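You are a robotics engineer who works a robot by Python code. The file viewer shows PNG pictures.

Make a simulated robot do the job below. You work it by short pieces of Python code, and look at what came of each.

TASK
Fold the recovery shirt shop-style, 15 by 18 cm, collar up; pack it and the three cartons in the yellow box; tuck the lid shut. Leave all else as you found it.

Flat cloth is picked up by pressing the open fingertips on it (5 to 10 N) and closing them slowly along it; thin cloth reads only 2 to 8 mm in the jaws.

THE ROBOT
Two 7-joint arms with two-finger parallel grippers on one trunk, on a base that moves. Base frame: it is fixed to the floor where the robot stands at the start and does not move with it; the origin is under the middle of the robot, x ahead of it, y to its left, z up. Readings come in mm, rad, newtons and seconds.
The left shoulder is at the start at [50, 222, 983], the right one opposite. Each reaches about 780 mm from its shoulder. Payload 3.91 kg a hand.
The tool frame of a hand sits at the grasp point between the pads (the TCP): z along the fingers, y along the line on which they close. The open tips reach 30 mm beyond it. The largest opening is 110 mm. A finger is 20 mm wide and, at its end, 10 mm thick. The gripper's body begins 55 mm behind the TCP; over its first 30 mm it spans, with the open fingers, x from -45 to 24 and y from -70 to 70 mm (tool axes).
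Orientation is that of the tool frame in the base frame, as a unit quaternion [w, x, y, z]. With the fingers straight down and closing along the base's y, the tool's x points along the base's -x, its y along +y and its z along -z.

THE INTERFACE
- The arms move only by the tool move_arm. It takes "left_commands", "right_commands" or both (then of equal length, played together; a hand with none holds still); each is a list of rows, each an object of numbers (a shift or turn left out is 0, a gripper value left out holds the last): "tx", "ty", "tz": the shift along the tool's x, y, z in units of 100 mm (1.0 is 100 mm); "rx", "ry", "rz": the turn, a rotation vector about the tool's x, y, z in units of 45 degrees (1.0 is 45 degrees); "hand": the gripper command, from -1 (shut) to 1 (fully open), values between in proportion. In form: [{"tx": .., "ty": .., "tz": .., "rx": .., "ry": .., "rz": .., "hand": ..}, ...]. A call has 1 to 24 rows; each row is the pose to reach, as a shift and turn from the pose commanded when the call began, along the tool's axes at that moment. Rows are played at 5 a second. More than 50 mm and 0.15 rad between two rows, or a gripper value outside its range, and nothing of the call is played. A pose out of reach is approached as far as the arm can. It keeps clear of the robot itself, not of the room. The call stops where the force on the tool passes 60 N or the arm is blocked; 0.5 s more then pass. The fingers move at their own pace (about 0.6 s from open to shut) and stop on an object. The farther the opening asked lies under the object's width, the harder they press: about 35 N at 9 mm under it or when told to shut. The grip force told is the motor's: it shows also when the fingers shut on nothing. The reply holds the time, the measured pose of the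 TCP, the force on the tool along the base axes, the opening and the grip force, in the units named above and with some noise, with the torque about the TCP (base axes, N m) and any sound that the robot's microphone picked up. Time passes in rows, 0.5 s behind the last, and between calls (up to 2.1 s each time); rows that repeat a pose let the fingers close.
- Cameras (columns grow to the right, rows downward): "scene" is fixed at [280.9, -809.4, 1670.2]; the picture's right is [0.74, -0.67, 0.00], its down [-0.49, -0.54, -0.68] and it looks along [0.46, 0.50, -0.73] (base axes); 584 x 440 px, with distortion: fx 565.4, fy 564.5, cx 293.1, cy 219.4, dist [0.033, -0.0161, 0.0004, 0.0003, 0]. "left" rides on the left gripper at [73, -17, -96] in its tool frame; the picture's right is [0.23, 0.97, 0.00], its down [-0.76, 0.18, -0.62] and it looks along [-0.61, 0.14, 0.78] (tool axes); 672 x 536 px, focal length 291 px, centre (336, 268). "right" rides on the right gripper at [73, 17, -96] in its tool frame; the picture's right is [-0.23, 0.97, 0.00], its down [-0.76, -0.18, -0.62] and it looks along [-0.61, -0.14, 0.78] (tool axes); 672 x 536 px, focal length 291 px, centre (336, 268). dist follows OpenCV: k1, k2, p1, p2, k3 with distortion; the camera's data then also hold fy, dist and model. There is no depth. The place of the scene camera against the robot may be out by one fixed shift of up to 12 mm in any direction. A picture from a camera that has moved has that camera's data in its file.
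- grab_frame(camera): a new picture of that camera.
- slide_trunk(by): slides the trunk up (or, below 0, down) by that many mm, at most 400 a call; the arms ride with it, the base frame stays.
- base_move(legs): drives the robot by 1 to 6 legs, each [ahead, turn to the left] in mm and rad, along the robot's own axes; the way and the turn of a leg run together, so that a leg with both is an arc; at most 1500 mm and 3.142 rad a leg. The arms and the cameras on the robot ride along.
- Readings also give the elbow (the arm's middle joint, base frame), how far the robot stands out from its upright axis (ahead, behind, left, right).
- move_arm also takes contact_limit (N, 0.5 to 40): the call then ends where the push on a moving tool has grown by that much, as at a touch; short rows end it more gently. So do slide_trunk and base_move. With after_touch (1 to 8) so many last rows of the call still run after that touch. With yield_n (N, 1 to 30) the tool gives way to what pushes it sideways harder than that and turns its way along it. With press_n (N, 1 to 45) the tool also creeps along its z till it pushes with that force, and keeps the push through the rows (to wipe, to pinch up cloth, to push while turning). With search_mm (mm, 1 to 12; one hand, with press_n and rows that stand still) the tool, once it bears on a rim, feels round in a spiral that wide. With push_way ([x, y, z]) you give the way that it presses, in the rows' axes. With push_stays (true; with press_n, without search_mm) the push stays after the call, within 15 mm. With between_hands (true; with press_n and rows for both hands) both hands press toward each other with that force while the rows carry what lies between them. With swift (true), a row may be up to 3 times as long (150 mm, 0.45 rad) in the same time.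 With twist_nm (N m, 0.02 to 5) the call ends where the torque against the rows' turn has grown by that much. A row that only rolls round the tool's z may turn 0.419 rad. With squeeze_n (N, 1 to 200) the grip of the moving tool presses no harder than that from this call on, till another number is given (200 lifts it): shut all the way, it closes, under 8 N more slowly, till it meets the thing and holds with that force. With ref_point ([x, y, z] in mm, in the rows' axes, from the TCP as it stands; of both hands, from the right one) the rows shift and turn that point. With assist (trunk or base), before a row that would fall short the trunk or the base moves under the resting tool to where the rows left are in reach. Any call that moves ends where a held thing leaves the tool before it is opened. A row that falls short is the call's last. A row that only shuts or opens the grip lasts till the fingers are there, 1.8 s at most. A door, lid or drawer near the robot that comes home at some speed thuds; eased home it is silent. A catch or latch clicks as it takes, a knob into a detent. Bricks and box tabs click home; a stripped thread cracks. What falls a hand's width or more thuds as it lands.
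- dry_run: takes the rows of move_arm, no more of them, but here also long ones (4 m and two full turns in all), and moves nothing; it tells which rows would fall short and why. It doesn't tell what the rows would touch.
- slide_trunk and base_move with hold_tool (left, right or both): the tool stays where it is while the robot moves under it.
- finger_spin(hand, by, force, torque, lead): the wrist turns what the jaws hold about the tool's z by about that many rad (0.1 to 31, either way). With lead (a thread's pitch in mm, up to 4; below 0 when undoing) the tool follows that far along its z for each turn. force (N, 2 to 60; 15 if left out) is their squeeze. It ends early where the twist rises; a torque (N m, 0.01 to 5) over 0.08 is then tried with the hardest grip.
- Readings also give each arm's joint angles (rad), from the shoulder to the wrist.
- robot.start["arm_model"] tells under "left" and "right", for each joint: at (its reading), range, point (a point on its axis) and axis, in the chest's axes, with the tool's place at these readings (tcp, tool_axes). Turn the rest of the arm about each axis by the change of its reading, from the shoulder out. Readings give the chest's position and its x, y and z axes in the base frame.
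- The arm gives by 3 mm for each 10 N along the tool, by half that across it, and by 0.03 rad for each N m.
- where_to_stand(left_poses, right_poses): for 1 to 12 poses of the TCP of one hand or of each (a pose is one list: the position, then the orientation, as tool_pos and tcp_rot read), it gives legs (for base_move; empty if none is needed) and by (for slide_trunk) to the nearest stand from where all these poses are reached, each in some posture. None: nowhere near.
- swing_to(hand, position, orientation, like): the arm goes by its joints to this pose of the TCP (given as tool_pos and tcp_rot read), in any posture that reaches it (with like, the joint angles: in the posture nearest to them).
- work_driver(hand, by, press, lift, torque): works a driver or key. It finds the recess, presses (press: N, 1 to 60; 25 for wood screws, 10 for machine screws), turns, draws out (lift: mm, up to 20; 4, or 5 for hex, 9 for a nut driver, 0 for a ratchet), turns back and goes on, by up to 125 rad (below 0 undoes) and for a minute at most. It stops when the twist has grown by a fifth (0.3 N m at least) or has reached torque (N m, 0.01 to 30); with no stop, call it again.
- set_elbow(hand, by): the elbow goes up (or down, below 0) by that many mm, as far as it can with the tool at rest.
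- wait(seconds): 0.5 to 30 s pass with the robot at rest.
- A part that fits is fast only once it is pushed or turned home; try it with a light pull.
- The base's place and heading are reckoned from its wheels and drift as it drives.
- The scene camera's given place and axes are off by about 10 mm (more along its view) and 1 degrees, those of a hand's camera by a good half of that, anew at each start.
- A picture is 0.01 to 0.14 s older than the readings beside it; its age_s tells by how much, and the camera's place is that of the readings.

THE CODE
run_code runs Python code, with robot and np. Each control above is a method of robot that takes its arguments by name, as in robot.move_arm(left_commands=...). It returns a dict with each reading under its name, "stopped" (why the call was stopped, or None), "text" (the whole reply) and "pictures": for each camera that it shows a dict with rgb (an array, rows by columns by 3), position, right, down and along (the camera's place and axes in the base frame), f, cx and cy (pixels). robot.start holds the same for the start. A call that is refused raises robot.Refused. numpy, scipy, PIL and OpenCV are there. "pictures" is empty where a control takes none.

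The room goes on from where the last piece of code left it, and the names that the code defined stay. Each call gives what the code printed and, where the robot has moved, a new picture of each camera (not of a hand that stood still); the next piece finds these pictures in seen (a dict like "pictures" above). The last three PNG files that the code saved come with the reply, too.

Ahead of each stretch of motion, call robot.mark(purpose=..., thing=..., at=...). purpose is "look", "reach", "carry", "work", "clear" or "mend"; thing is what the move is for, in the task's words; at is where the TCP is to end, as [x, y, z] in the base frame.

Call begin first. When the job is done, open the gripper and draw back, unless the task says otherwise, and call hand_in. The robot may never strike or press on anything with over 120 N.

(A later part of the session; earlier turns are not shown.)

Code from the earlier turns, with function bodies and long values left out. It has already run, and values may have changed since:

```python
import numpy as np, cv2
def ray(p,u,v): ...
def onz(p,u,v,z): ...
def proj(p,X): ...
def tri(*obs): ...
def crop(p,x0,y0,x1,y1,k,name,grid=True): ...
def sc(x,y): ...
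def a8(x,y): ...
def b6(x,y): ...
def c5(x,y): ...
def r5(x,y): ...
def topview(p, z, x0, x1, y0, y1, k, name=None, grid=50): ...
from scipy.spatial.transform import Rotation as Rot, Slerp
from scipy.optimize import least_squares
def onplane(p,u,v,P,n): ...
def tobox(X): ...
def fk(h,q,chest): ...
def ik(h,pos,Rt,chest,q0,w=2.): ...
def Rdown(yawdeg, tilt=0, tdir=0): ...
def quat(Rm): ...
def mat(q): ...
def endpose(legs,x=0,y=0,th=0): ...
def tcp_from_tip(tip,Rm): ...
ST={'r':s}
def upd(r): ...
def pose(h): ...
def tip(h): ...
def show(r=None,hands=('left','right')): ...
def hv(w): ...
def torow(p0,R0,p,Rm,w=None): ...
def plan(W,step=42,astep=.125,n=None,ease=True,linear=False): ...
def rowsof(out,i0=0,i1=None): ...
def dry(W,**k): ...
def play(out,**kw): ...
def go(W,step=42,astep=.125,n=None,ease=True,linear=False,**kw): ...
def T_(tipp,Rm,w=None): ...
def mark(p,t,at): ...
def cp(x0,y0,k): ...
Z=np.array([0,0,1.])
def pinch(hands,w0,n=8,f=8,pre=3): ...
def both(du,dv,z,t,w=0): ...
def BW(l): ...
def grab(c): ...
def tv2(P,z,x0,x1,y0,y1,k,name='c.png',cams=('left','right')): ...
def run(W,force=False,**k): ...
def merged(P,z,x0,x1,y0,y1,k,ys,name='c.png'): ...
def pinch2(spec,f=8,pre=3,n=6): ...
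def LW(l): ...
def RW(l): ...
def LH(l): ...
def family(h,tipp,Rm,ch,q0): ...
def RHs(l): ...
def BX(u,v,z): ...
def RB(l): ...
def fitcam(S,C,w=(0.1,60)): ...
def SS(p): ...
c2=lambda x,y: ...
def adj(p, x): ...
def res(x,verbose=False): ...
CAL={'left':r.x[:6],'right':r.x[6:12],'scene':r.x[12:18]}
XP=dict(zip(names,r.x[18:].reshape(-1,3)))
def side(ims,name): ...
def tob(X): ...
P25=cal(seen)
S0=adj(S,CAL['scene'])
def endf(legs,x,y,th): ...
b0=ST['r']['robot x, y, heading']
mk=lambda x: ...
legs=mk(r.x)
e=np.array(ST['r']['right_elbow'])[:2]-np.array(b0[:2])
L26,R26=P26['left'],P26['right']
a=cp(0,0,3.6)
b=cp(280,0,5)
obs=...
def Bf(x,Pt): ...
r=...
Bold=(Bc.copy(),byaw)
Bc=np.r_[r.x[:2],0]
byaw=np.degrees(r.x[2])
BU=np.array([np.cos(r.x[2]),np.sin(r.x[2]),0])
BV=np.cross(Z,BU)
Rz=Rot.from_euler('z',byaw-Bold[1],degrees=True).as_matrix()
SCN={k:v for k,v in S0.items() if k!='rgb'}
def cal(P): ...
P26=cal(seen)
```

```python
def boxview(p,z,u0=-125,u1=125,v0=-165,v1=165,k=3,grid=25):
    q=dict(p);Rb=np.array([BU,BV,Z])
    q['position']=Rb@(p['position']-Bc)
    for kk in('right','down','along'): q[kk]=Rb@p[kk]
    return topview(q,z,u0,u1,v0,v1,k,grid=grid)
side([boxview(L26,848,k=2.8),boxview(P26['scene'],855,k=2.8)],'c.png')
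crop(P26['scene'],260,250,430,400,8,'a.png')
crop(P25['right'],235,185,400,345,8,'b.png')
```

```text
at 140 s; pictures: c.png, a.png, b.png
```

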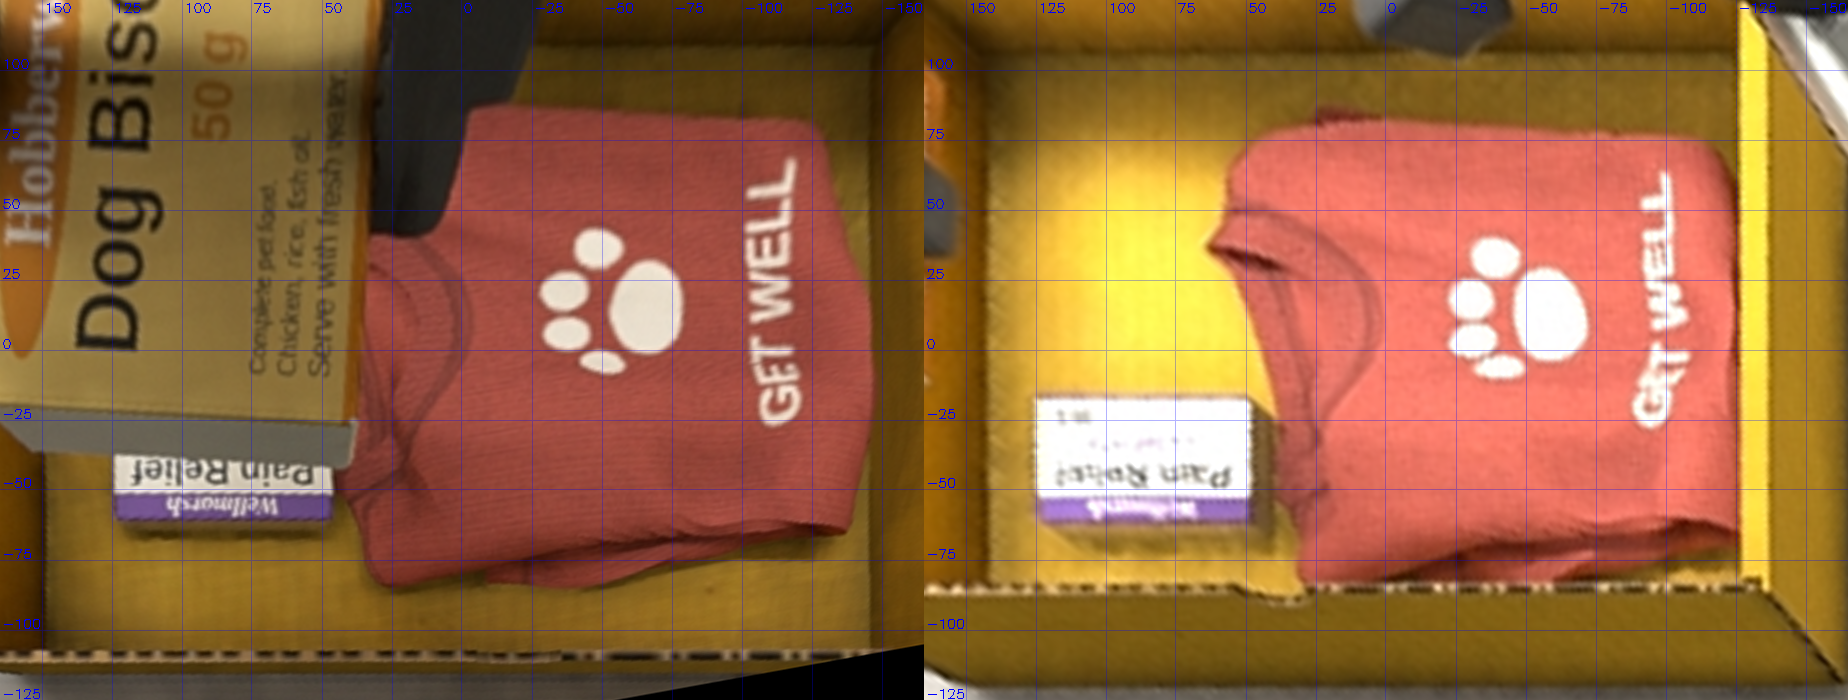

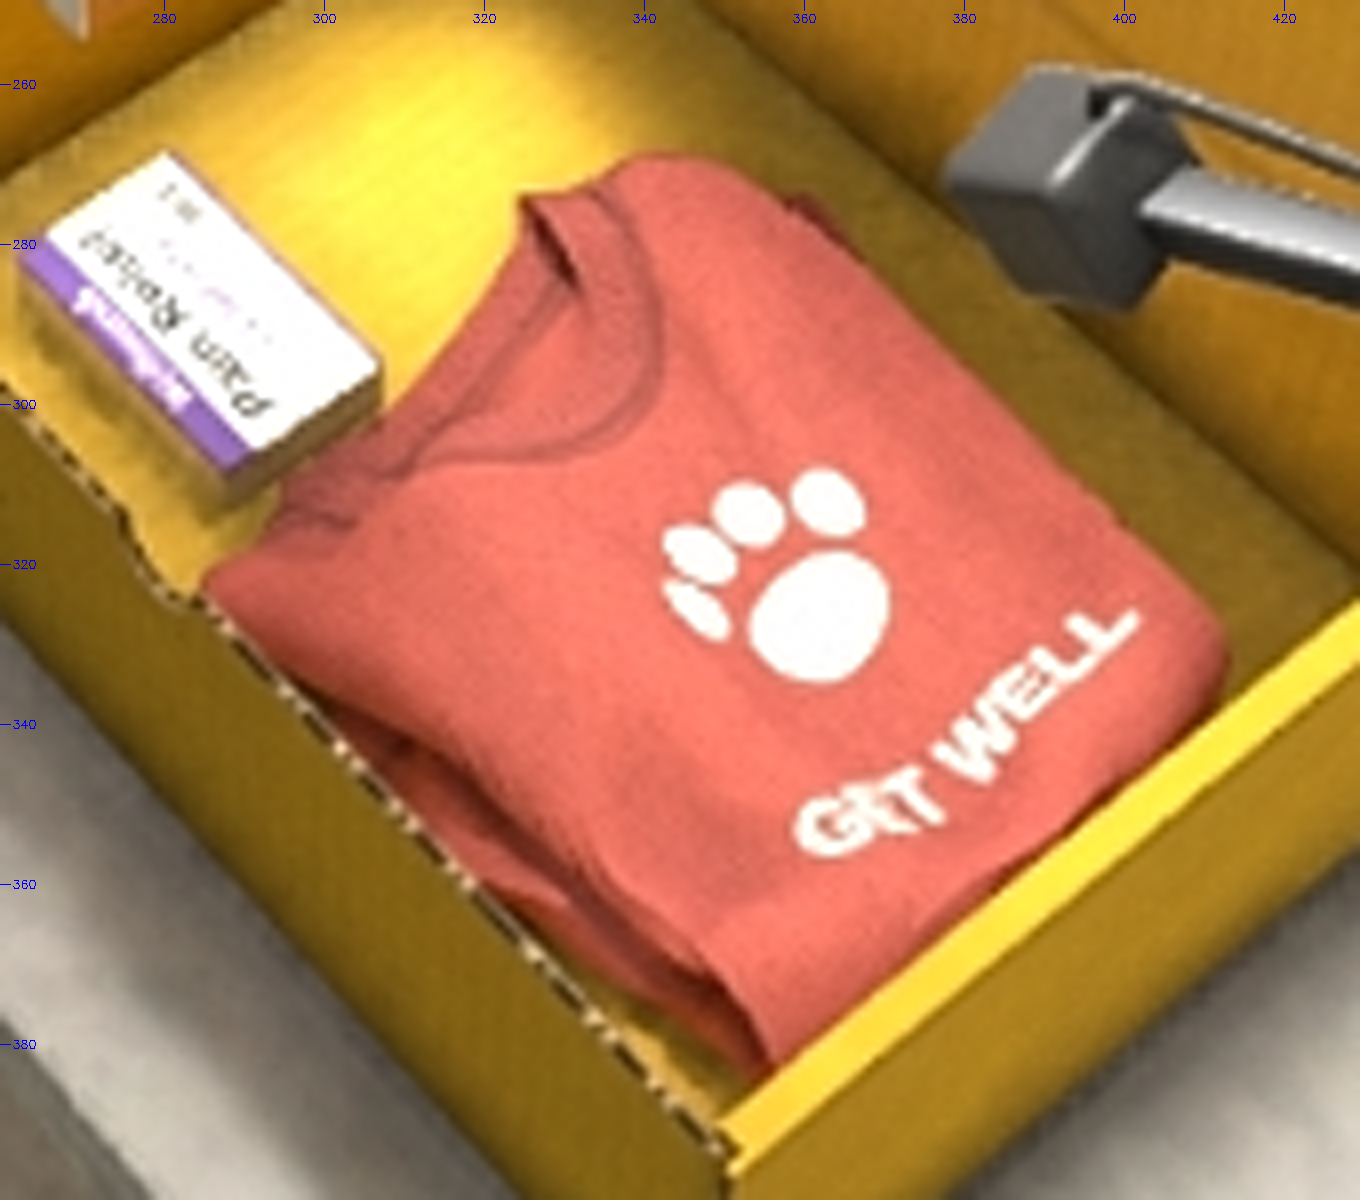

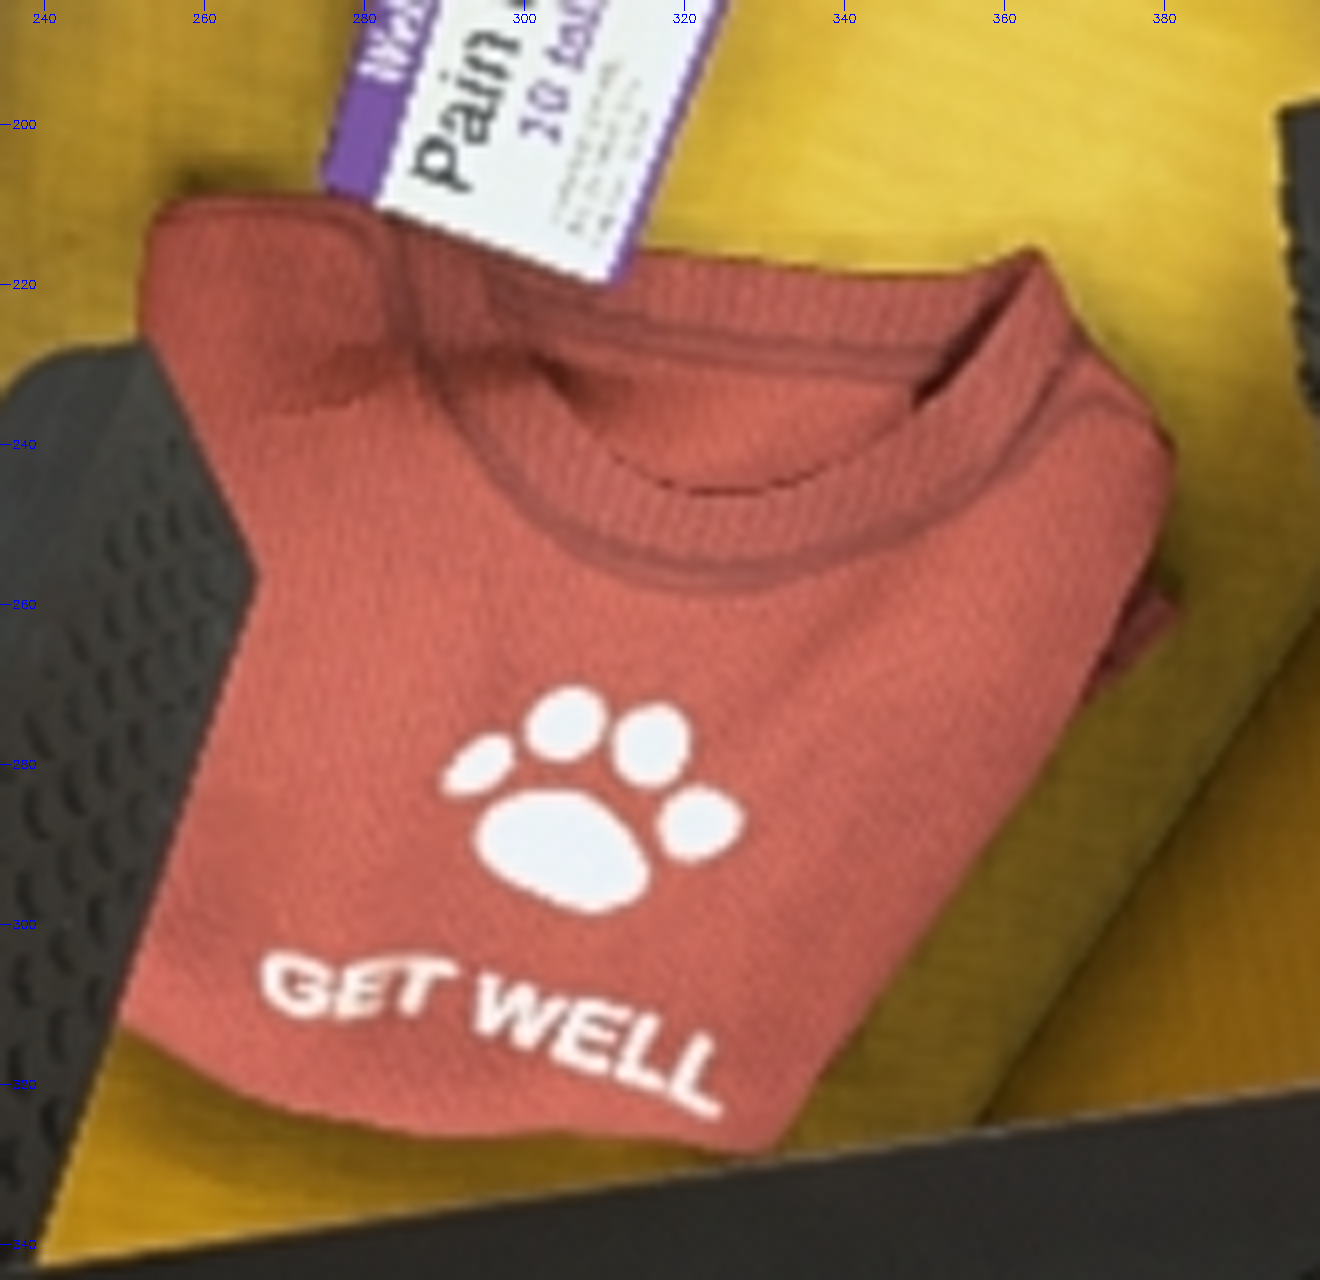

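```python
def RBx(yaw=0,t=0,tdir=0): return Rdown(byaw+yaw,t,byaw+tdir)
mark('mend','folded recovery shirt',BX(-35,-12,876))
Rp=RBx(0,10,180)
W={'right':[T_(BX(-70,-130,1020),RBx(-25,4,180),65),T_(BX(-92,-30,975),RBx(-4,9,180),60),T_(BX(-98,-12,920),Rp,60),T_(BX(-99,-12,880),Rp,60)],
   'left':[T_(BX(-45,140,1035),RBx(0),0),T_(BX(-40,200,1035),RBx(0),0),T_(BX(-40,215,1035),RBx(0),0),T_(BX(-40,218,1035),RBx(0),0)]}
run(W)
```

```text
rows 12 every row is in reach
t 142.8 stopped None base [293.9, -430.9, -0.067] chest z 1179.7
left tcp [686.2, -247.4, 1064.0] tip [ 686.3 -247.4 1034. ] z [ 0. -0. -1.] F [-0.4, 0.3, -0.6] open 49.6 grip 12.7 elbow [551.4, 7.2, 1257.6] q [2.025, 0.948, -1.841, 2.056, -1.295, 1.541, -2.087]
right tcp [611.8, -467.5, 909.4] tip [ 606.6 -467.1  879.9] z [-0.17  0.01 -0.98] F [0.5, 0.1, -0.3] open 59.7 grip 0.1 elbow [607.5, -750.6, 1153.6] q [1.497, 0.326, -1.775, 1.887, -1.531, 1.377, -1.583]
>> left joints allow a turn about the tool's z of: [0.873, -5.236]
>> right joints allow a turn about the tool's z of: [4.538, -1.396]
at 143 s; pictures: scene, right, left
```

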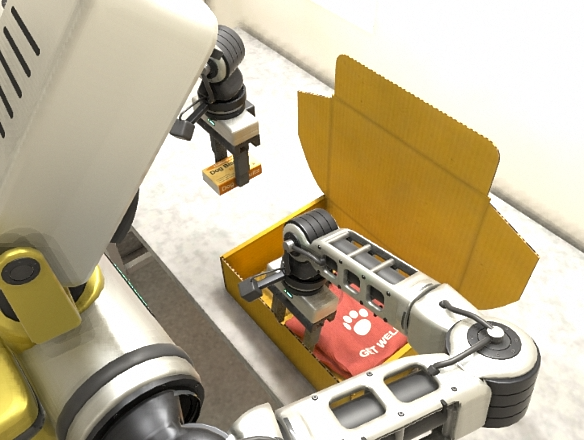

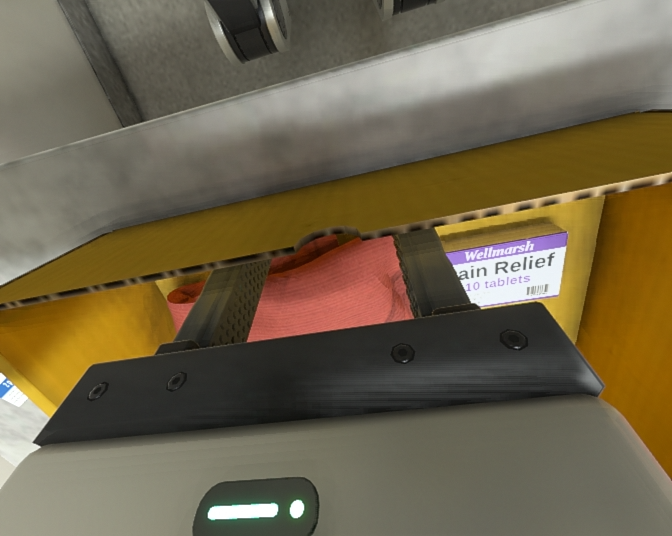

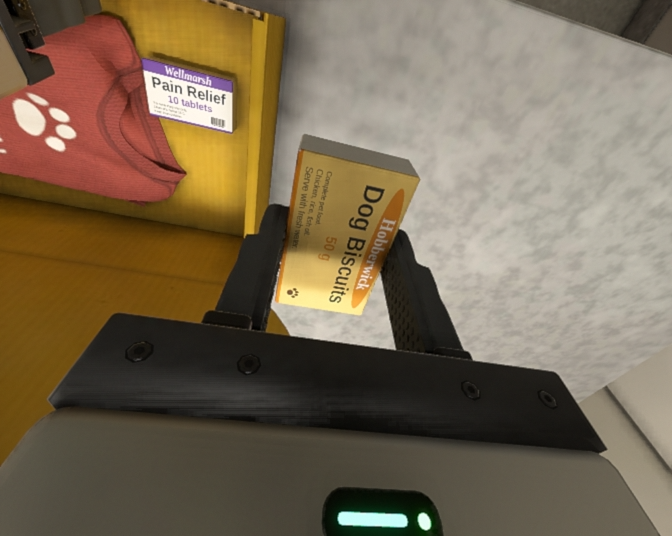

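```python
W={'right':[T_(BX(-99,-18,858),Rp,60),T_(BX(-98,-18,847),Rp,60),T_(BX(-85,-18,846.5),Rp,60),T_(BX(-41,-18,846.5),Rp,60)]}
run(W,step=9,linear=True)
gl=adj(grab('left'),CAL['left']);side([boxview(gl,850,k=3),cv2.resize(gl['rgb'][0:250,0:330],None,fx=3,fy=3,interpolation=cv2.INTER_CUBIC)],'c.png')
```

```text
rows 12 every row is in reach
t 145.6 stopped None base [293.9, -430.9, -0.067] chest z 1179.6
left tcp [686.1, -247.4, 1063.9] tip [ 686.2 -247.4 1033.9] z [ 0. -0. -1.] F [0.5, -0.3, -0.9] open 49.6 grip 12.6 elbow [551.4, 7.2, 1257.6] q [2.023, 0.948, -1.841, 2.056, -1.295, 1.541, -2.087]
right tcp [669.6, -484.8, 875.1] tip [ 664.4 -484.3  845.6] z [-0.17  0.02 -0.98] F [-1.2, 1.2, -0.5] open 59.7 grip 0.1 elbow [605.1, -749.6, 1137.4] q [1.44, 0.323, -1.792, 1.648, -1.543, 1.358, -1.817]
>> right joints allow a turn about the tool's z of: [4.887, -1.047]
at 146 s; pictures: scene, right, c.png
```

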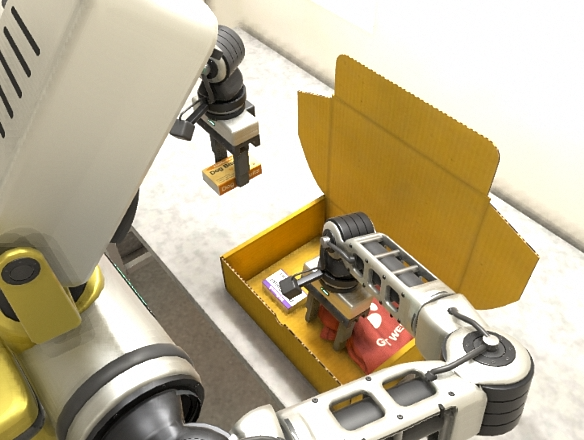

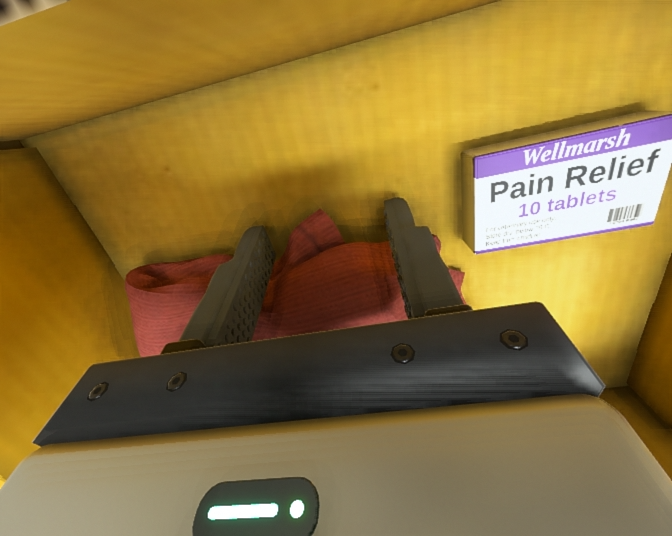

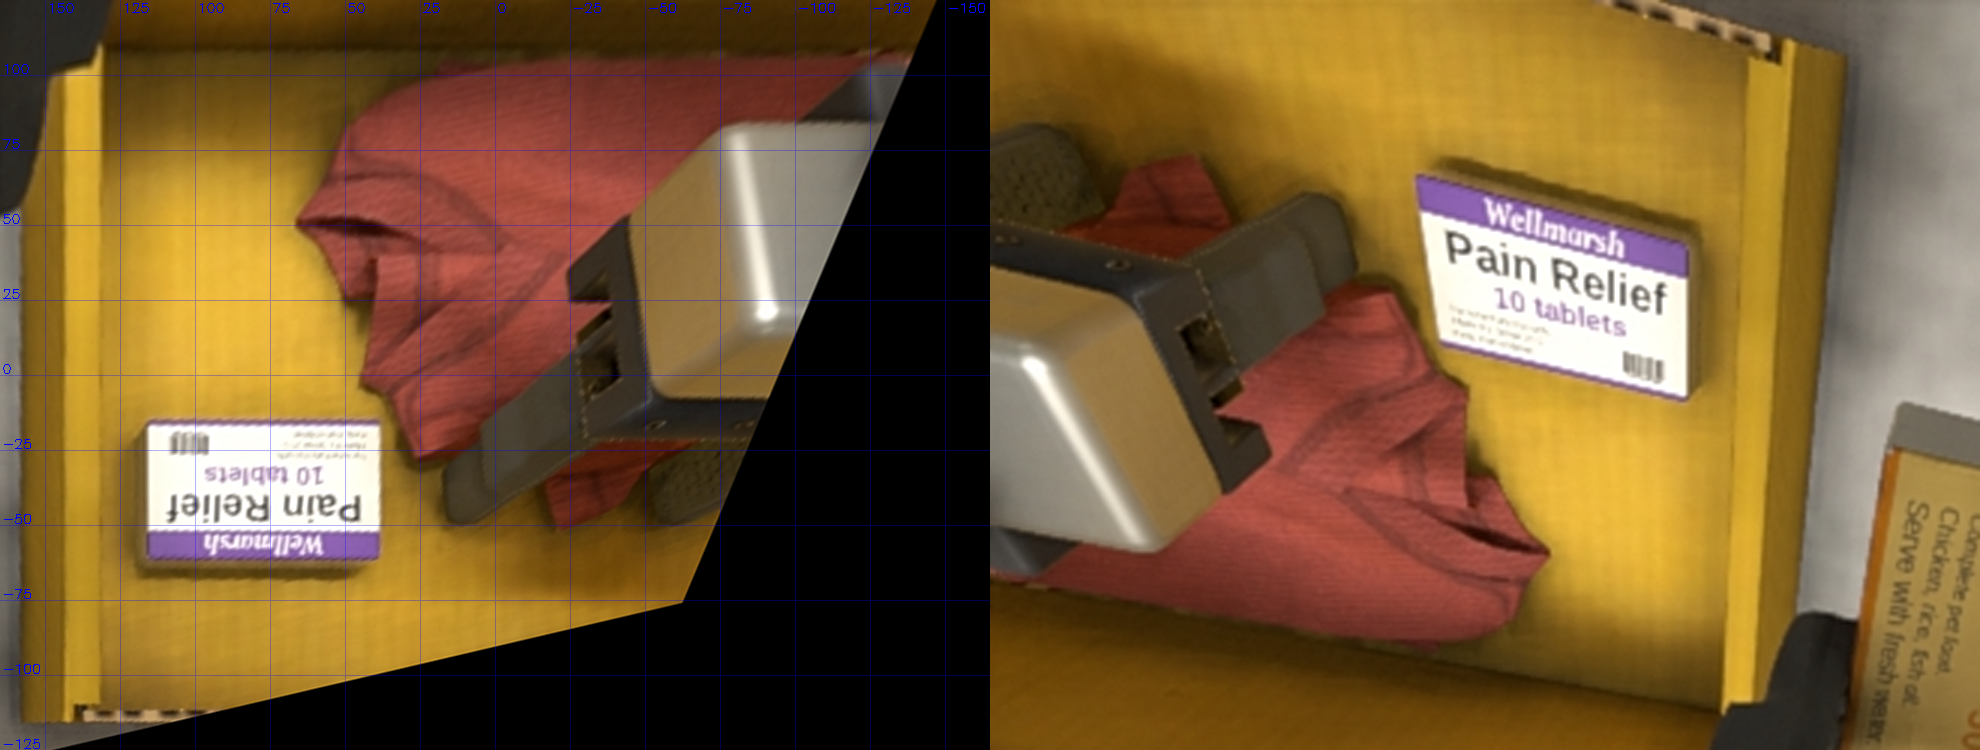

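```python
W={'right':[T_(BX(-72,-18,850),Rp,60),T_(BX(-80,-20,900),Rp,60),T_(BX(-70,-40,985),RBx(-5,5,180),70),T_(BX(-55,-110,1020),RBx(-25),80)]}
run(W,step=30)
```

```text
rows 10 every row is in reach
t 148.3 stopped None base [293.9, -430.9, -0.067] chest z 1181.4
left tcp [686.1, -247.5, 1063.9] tip [ 686.2 -247.5 1033.9] z [ 0. -0. -1.] F [0.9, -0.7, -1.0] open 49.6 grip 12.1 elbow [550.5, 6.1, 1260.8] q [2.021, 0.948, -1.843, 2.058, -1.299, 1.538, -2.086]
right tcp [642.2, -571.9, 1052.0] tip [ 642.4 -572.  1022. ] z [ 0.01 -0.   -1.  ] F [0.3, -0.6, -0.5] open 79.9 grip 0.1 elbow [551.5, -844.8, 1235.1] q [1.798, 0.695, -1.606, 2.082, -1.372, 1.581, -1.309]
>> right joints allow a turn about the tool's z of: [4.363, -1.571]
at 148 s; pictures: scene, right
```

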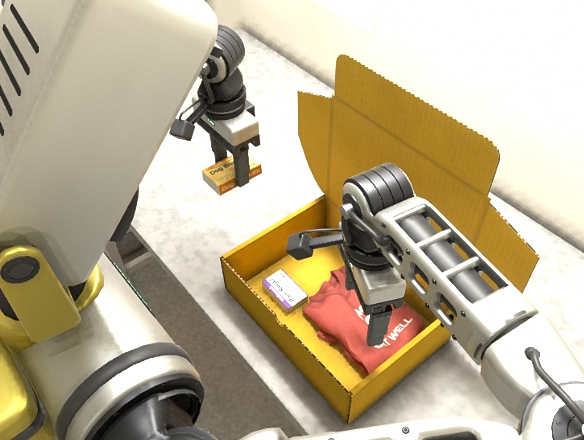

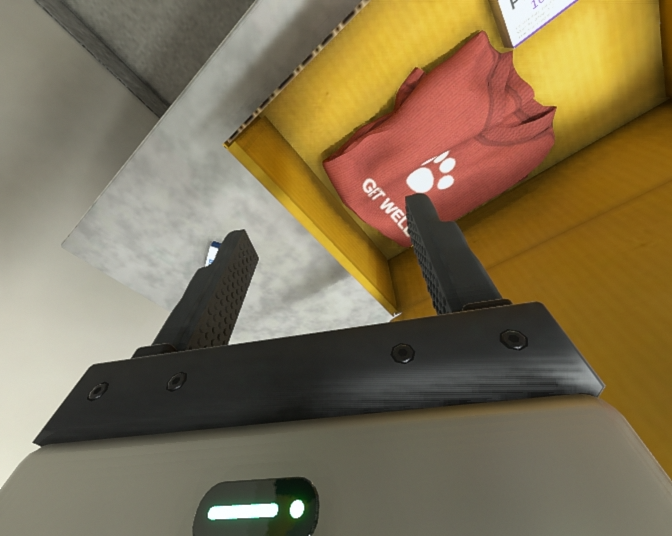

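```python
P27=cal(seen);gl=adj(grab('left'),CAL['left'])
side([boxview(gl,852,k=2.8),boxview(P27['right'],855,k=2.8)],'c.png');crop(P27['scene'],250,240,440,400,7,'a.png')
```

```text
at 148 s; pictures: c.png, a.png
```

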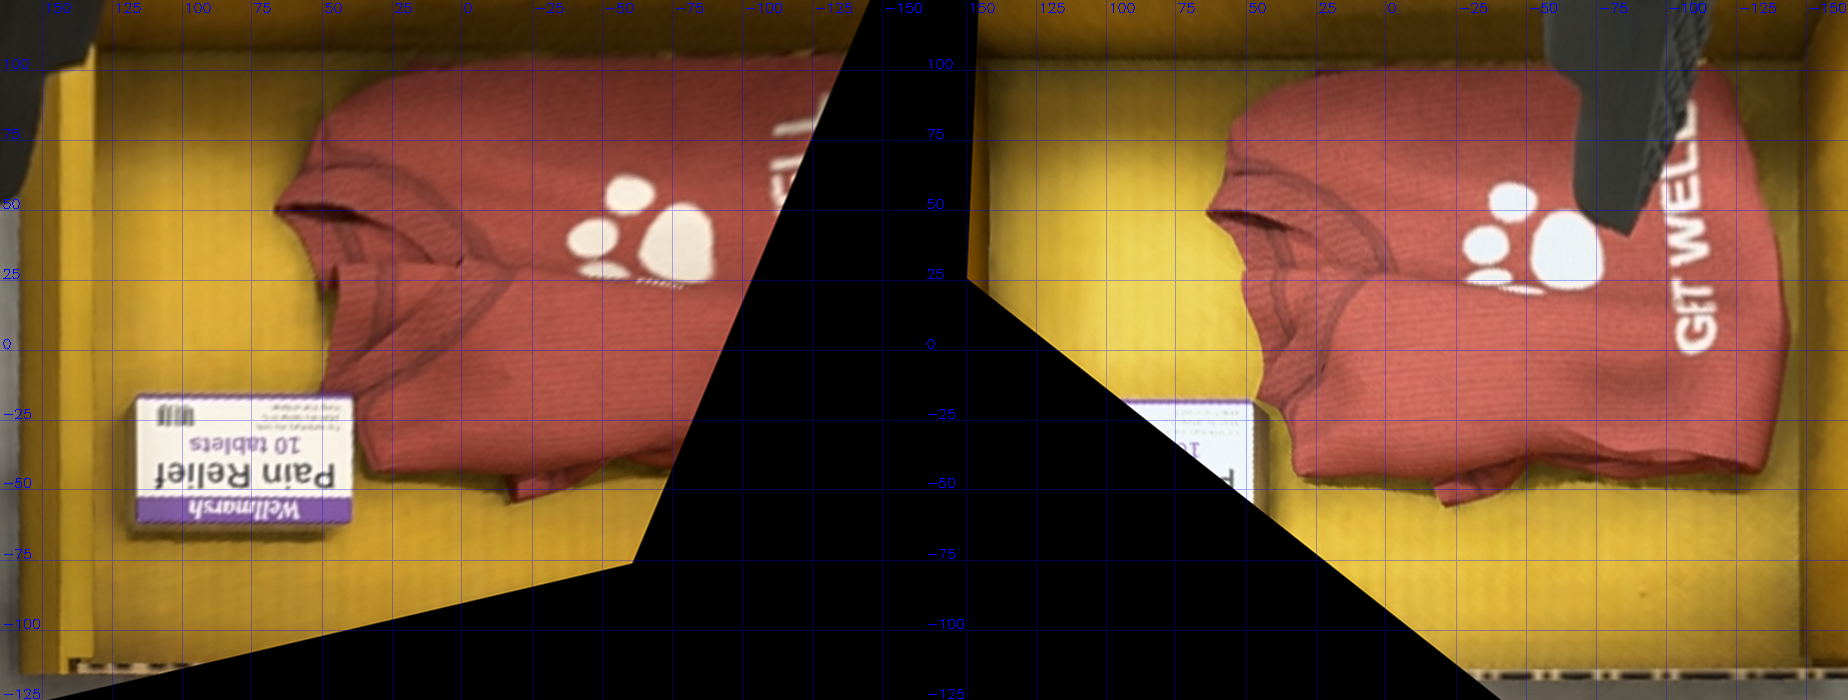

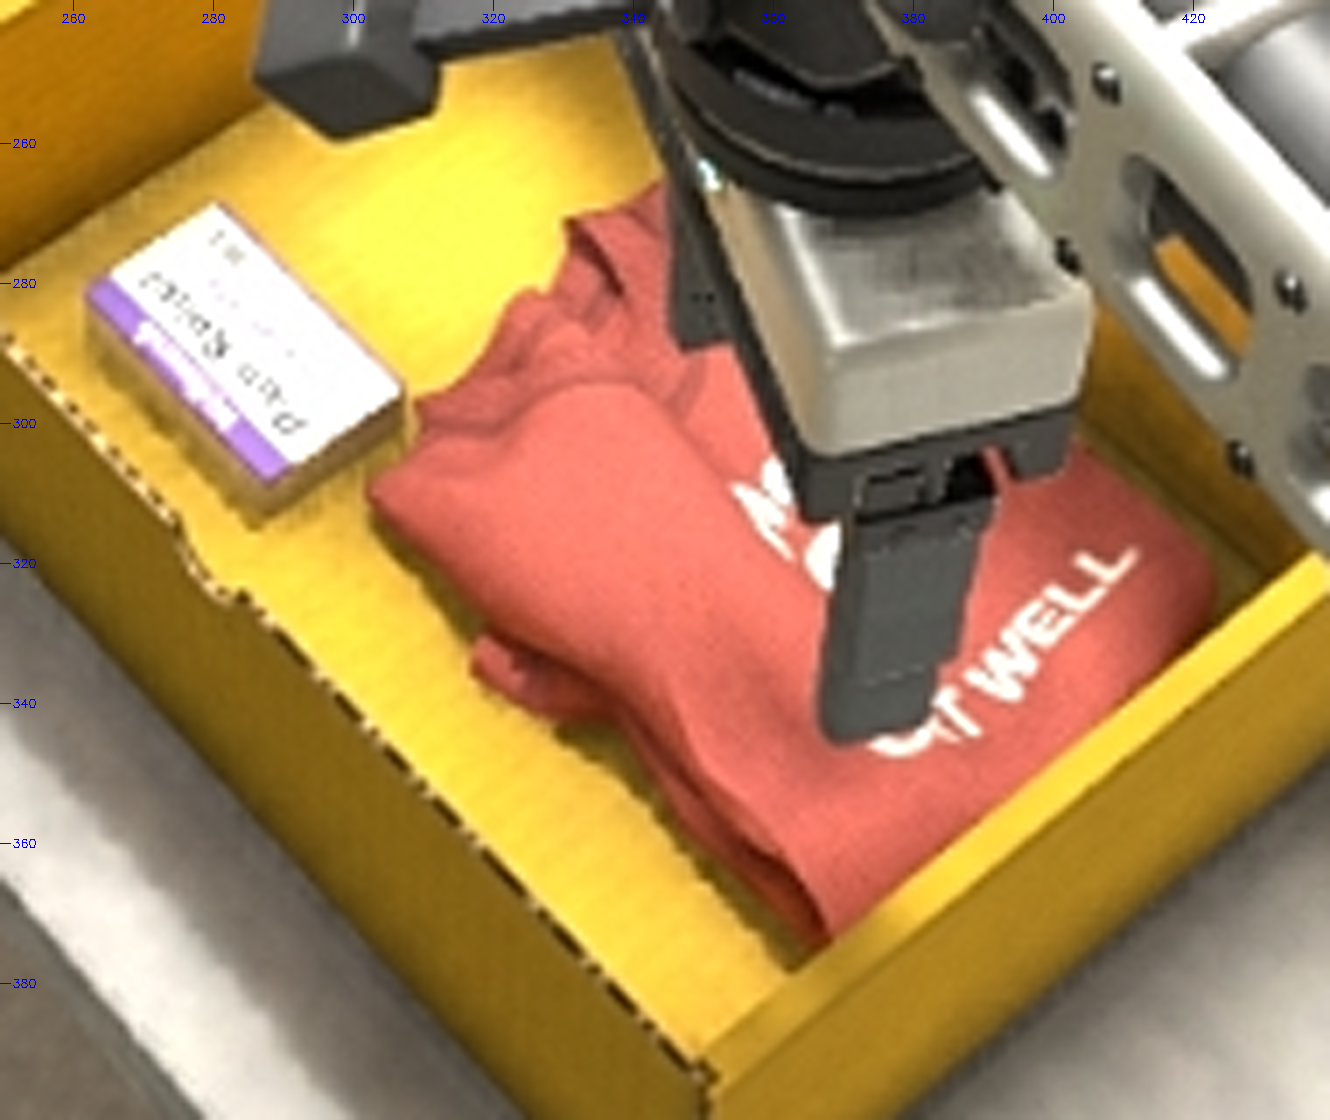

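```python
crop(gl,0,40,220,230,6,'a.png');crop(P27['right'],310,10,580,260,5,'b.png')
```

```text
at 148 s; pictures: a.png, b.png
```

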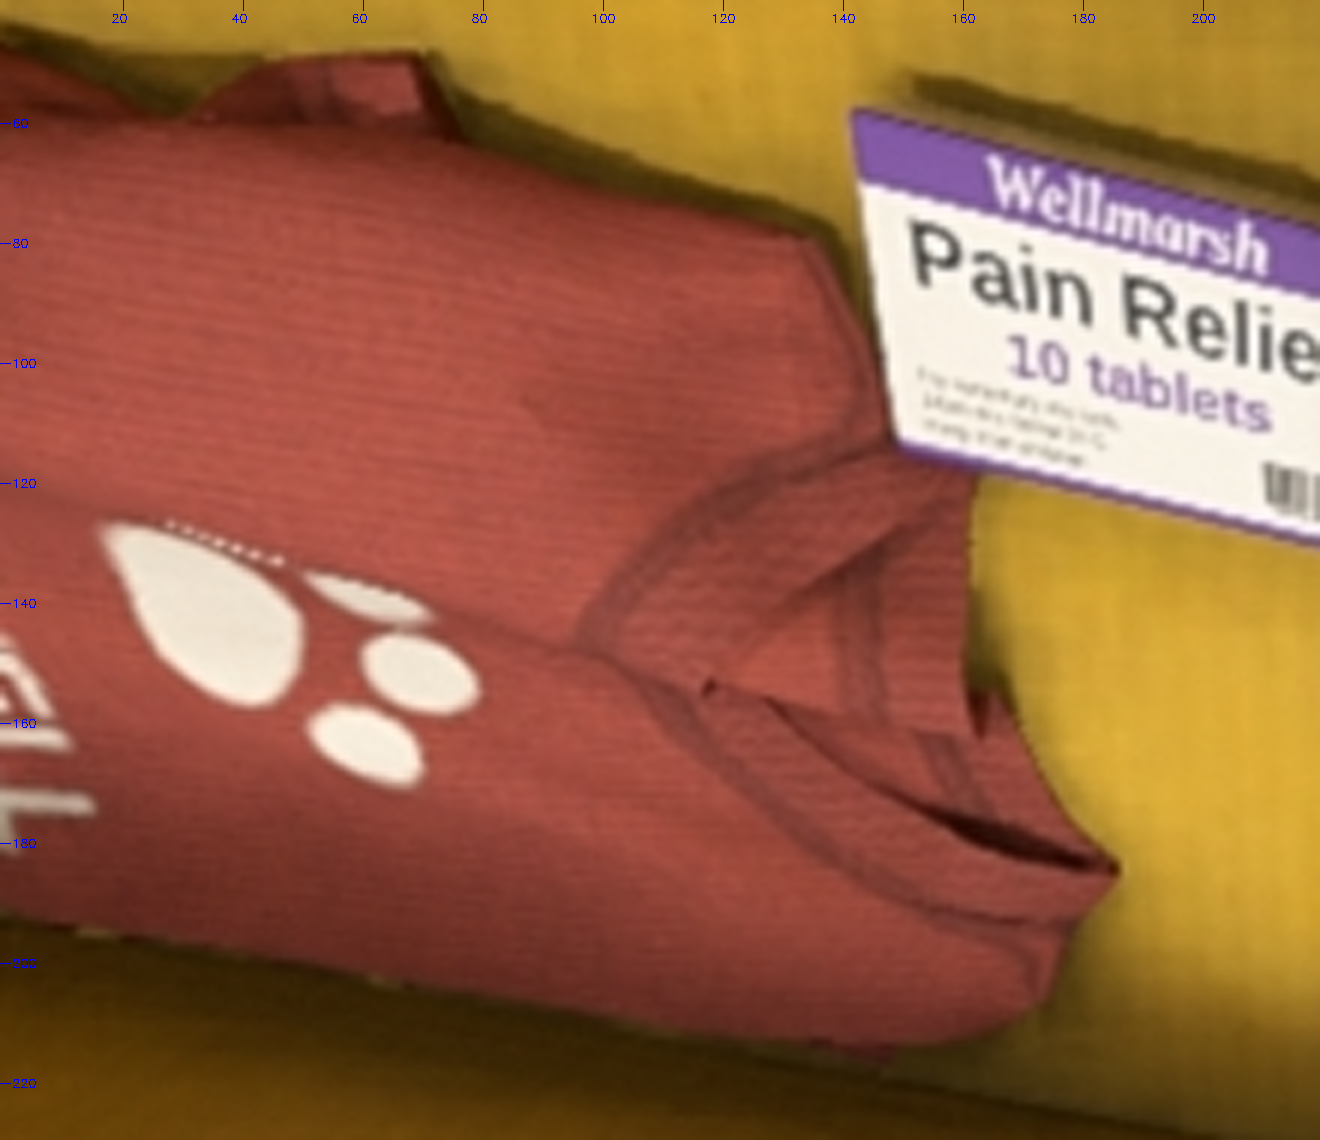

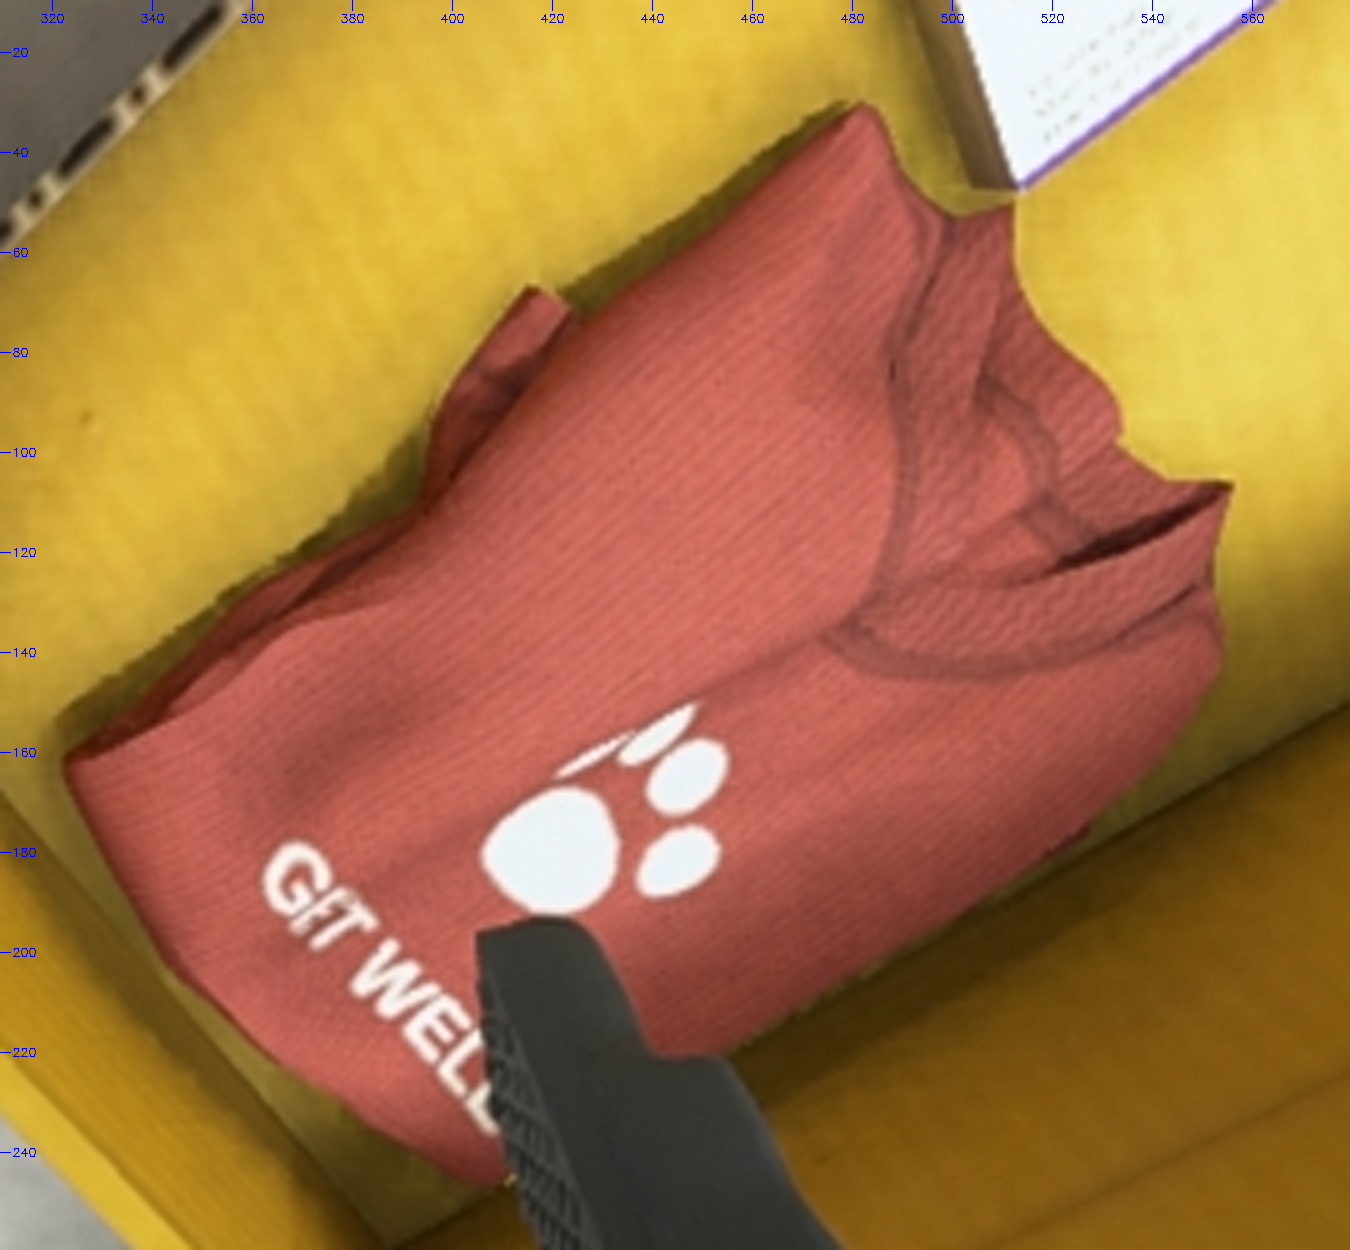

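```python
a=cp(0,40,6);b=cp(310,10,5);R27=P27['right']
for k,(u,v) in {'toe1':((420,673),(688,775)),'toe2':((366,745),(678,860)),'paw':((205,615),(552,850)),'toe0':((220,545),(595,757)),'V':((590,650),(835,635)),'far tip':((1118,870),(1232,485)),'near sh':((812,238),(866,104)),'hem n':((417,55),(532,287)),'hem f':((890,1060),(1088,835)),'neck ridge':((975,735),(1115,400)),'purple':((895,445),(1020,190))}.items():
    X,e=tri((gl,*a(*u)),(R27,*b(*v)));print(k,tob(X),e)
c7=cp(250,240,7);S27=P27['scene']
for k,(u,v) in {'L':((1135,550),None),'nose near':((822,940),(66,765)),'nose far':((1213,575),(480,1183)),'ridge':((610,385),(895,470)),'G':((885,745),(285,870))}.items():
    if v: X,e=tri((S27,*c7(*u)),(R27,*b(*v)));print(k,tob(X),e)
print([tob(onz(R27,*b(*v),860)).tolist() for v in [(66,765),(165,965),(260,1050),(400,1135),(480,1183)]])
```

```text
toe1 [ 32.7 -36.  865.2] [0.5, 0.5]
toe2 [ 45.3 -45.3 869.4] [0.6, 0.6]
paw [ 28.8 -64.3 867.7] [0.7, 0.7]
toe0 [ 12.3 -49.3 877.8] [0.4, 0.4]
V [ 21.2  -4.7 870.6] [0.7, 0.7]
far tip [ 51.5  66.3 850.4] [0.1, 0.1]
near sh [-43.8  32.6 854.1] [0.0, 0.0]
hem n [-54.1 -19.9 849.8] [0.3, 0.3]
hem f [ 96.9  23.5 859.8] [0.1, 0.1]
neck ridge [ 22.4  49.8 861.3] [2.8, 2.8]
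purple [-20.4  44.8 863.8] [0.4, 0.4]
nose near [ -46.6 -129.6  869.3] [0.6, 0.6]
nose far [  93.9 -117.6  861.6] [0.6, 0.6]
ridge [ 11.6  13.3 864.8] [6.4, 6.4]
G [  -6.3 -107.   878. ] [0.4, 0.4]
[[-43.8, -132.2, 860.0], [2.9, -143.1, 860.0], [32.9, -138.9, 860.0], [72.1, -125.9, 860.0], [95.9, -117.9, 860.0]]
at 148 s; pictures: none, as the robot has not moved
```

```python
pb=np.array([666.4,-792.6,0.]);Rt=RBx(0,4,90)
mark('carry','dog biscuits carton',BX(33,71,878))
W={'left':[T_(BX(-5,150,1005),RBx(0,2,90),0),T_(BX(28,100,965),Rt,0),T_(BX(33,97,915),Rt,0),T_(BX(33,97,875),Rt,0)],
   'right':[T_([650,-670,1000],Rdown(-45),72),T_([662,-765,960],Rdown(-62),68),T_(pb+Z*920,Rdown(-68),66),T_(pb+Z*900,Rdown(-68),66)]}
run(W,step=36)
```

```text
rows 10 every row is in reach
t 150.9 stopped None base [293.9, -430.9, -0.067] chest z 1178.9
left tcp [747.3, -374.9, 905.6] tip [ 747.5 -372.8  875.7] z [ 0.01  0.07 -1.  ] F [0.0, 0.0, -0.6] open 49.6 grip 13.0 elbow [650.1, -132.6, 1197.7] q [1.662, 0.387, -1.969, 1.616, -1.527, 1.269, -1.941]
right tcp [665.9, -792.7, 929.1] tip [ 665.8 -792.8  899.1] z [-0. -0. -1.] F [0.1, 0.7, -0.1] open 66.1 grip 0.0 elbow [421.5, -937.0, 1180.1] q [1.607, 1.237, -1.817, 1.908, -1.632, 1.372, -1.351]
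>> left joints allow a turn about the tool's z of: [1.047, -5.061]
>> right joints allow a turn about the tool's z of: [4.363, -1.571]
at 151 s; pictures: scene, right, left
```

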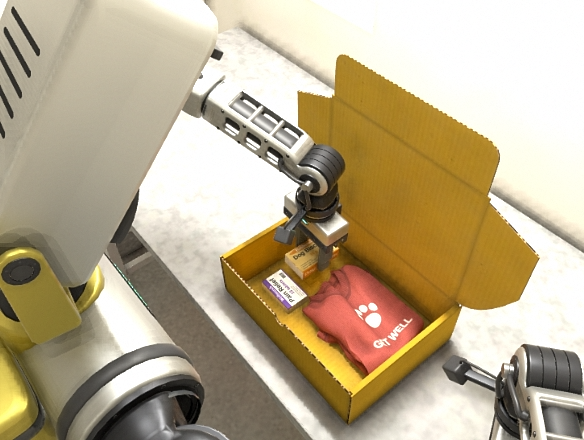

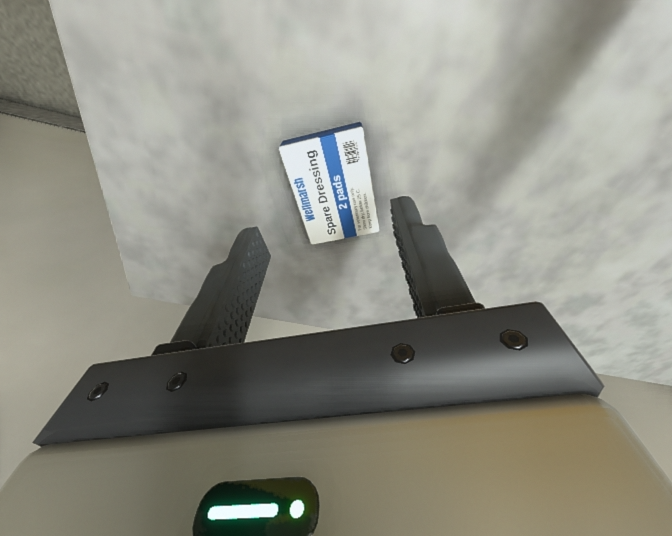

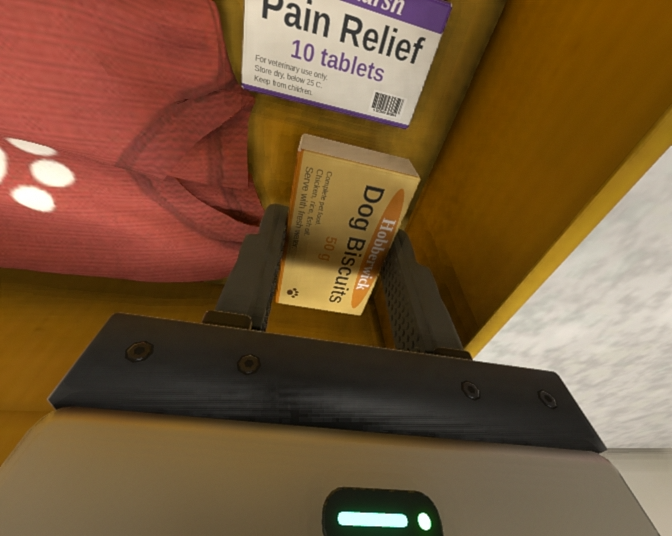

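```python
import inspect
show()
from PIL import Image
pl=adj(grab('left'),CAL['left']); pr=adj(grab('right'),CAL['right']); ps=grab('scene')
Image.fromarray(pl['rgb']).resize((1344,1072),Image.LANCZOS).save('l.png')
Image.fromarray(pr['rgb']).resize((1008,804),Image.LANCZOS).save('r.png')
Image.fromarray(ps['rgb']).resize((1168,880),Image.LANCZOS).save('s.png')
```

```text
t 150.9 stopped None base [293.9, -430.9, -0.067] chest z 1178.9
left tcp [747.3, -374.9, 905.6] tip [ 747.5 -372.8  875.7] z [ 0.01  0.07 -1.  ] F [0.0, 0.0, -0.6] open 49.6 grip 13.0 elbow [650.1, -132.6, 1197.7] q [1.662, 0.387, -1.969, 1.616, -1.527, 1.269, -1.941]
right tcp [665.9, -792.7, 929.1] tip [ 665.8 -792.8  899.1] z [-0. -0. -1.] F [0.1, 0.7, -0.1] open 66.1 grip 0.0 elbow [421.5, -937.0, 1180.1] q [1.607, 1.237, -1.817, 1.908, -1.632, 1.372, -1.351]
>> left joints allow a turn about the tool's z of: [1.047, -5.061]
>> right joints allow a turn about the tool's z of: [4.363, -1.571]
at 151 s; pictures: l.png, r.png, s.png
```

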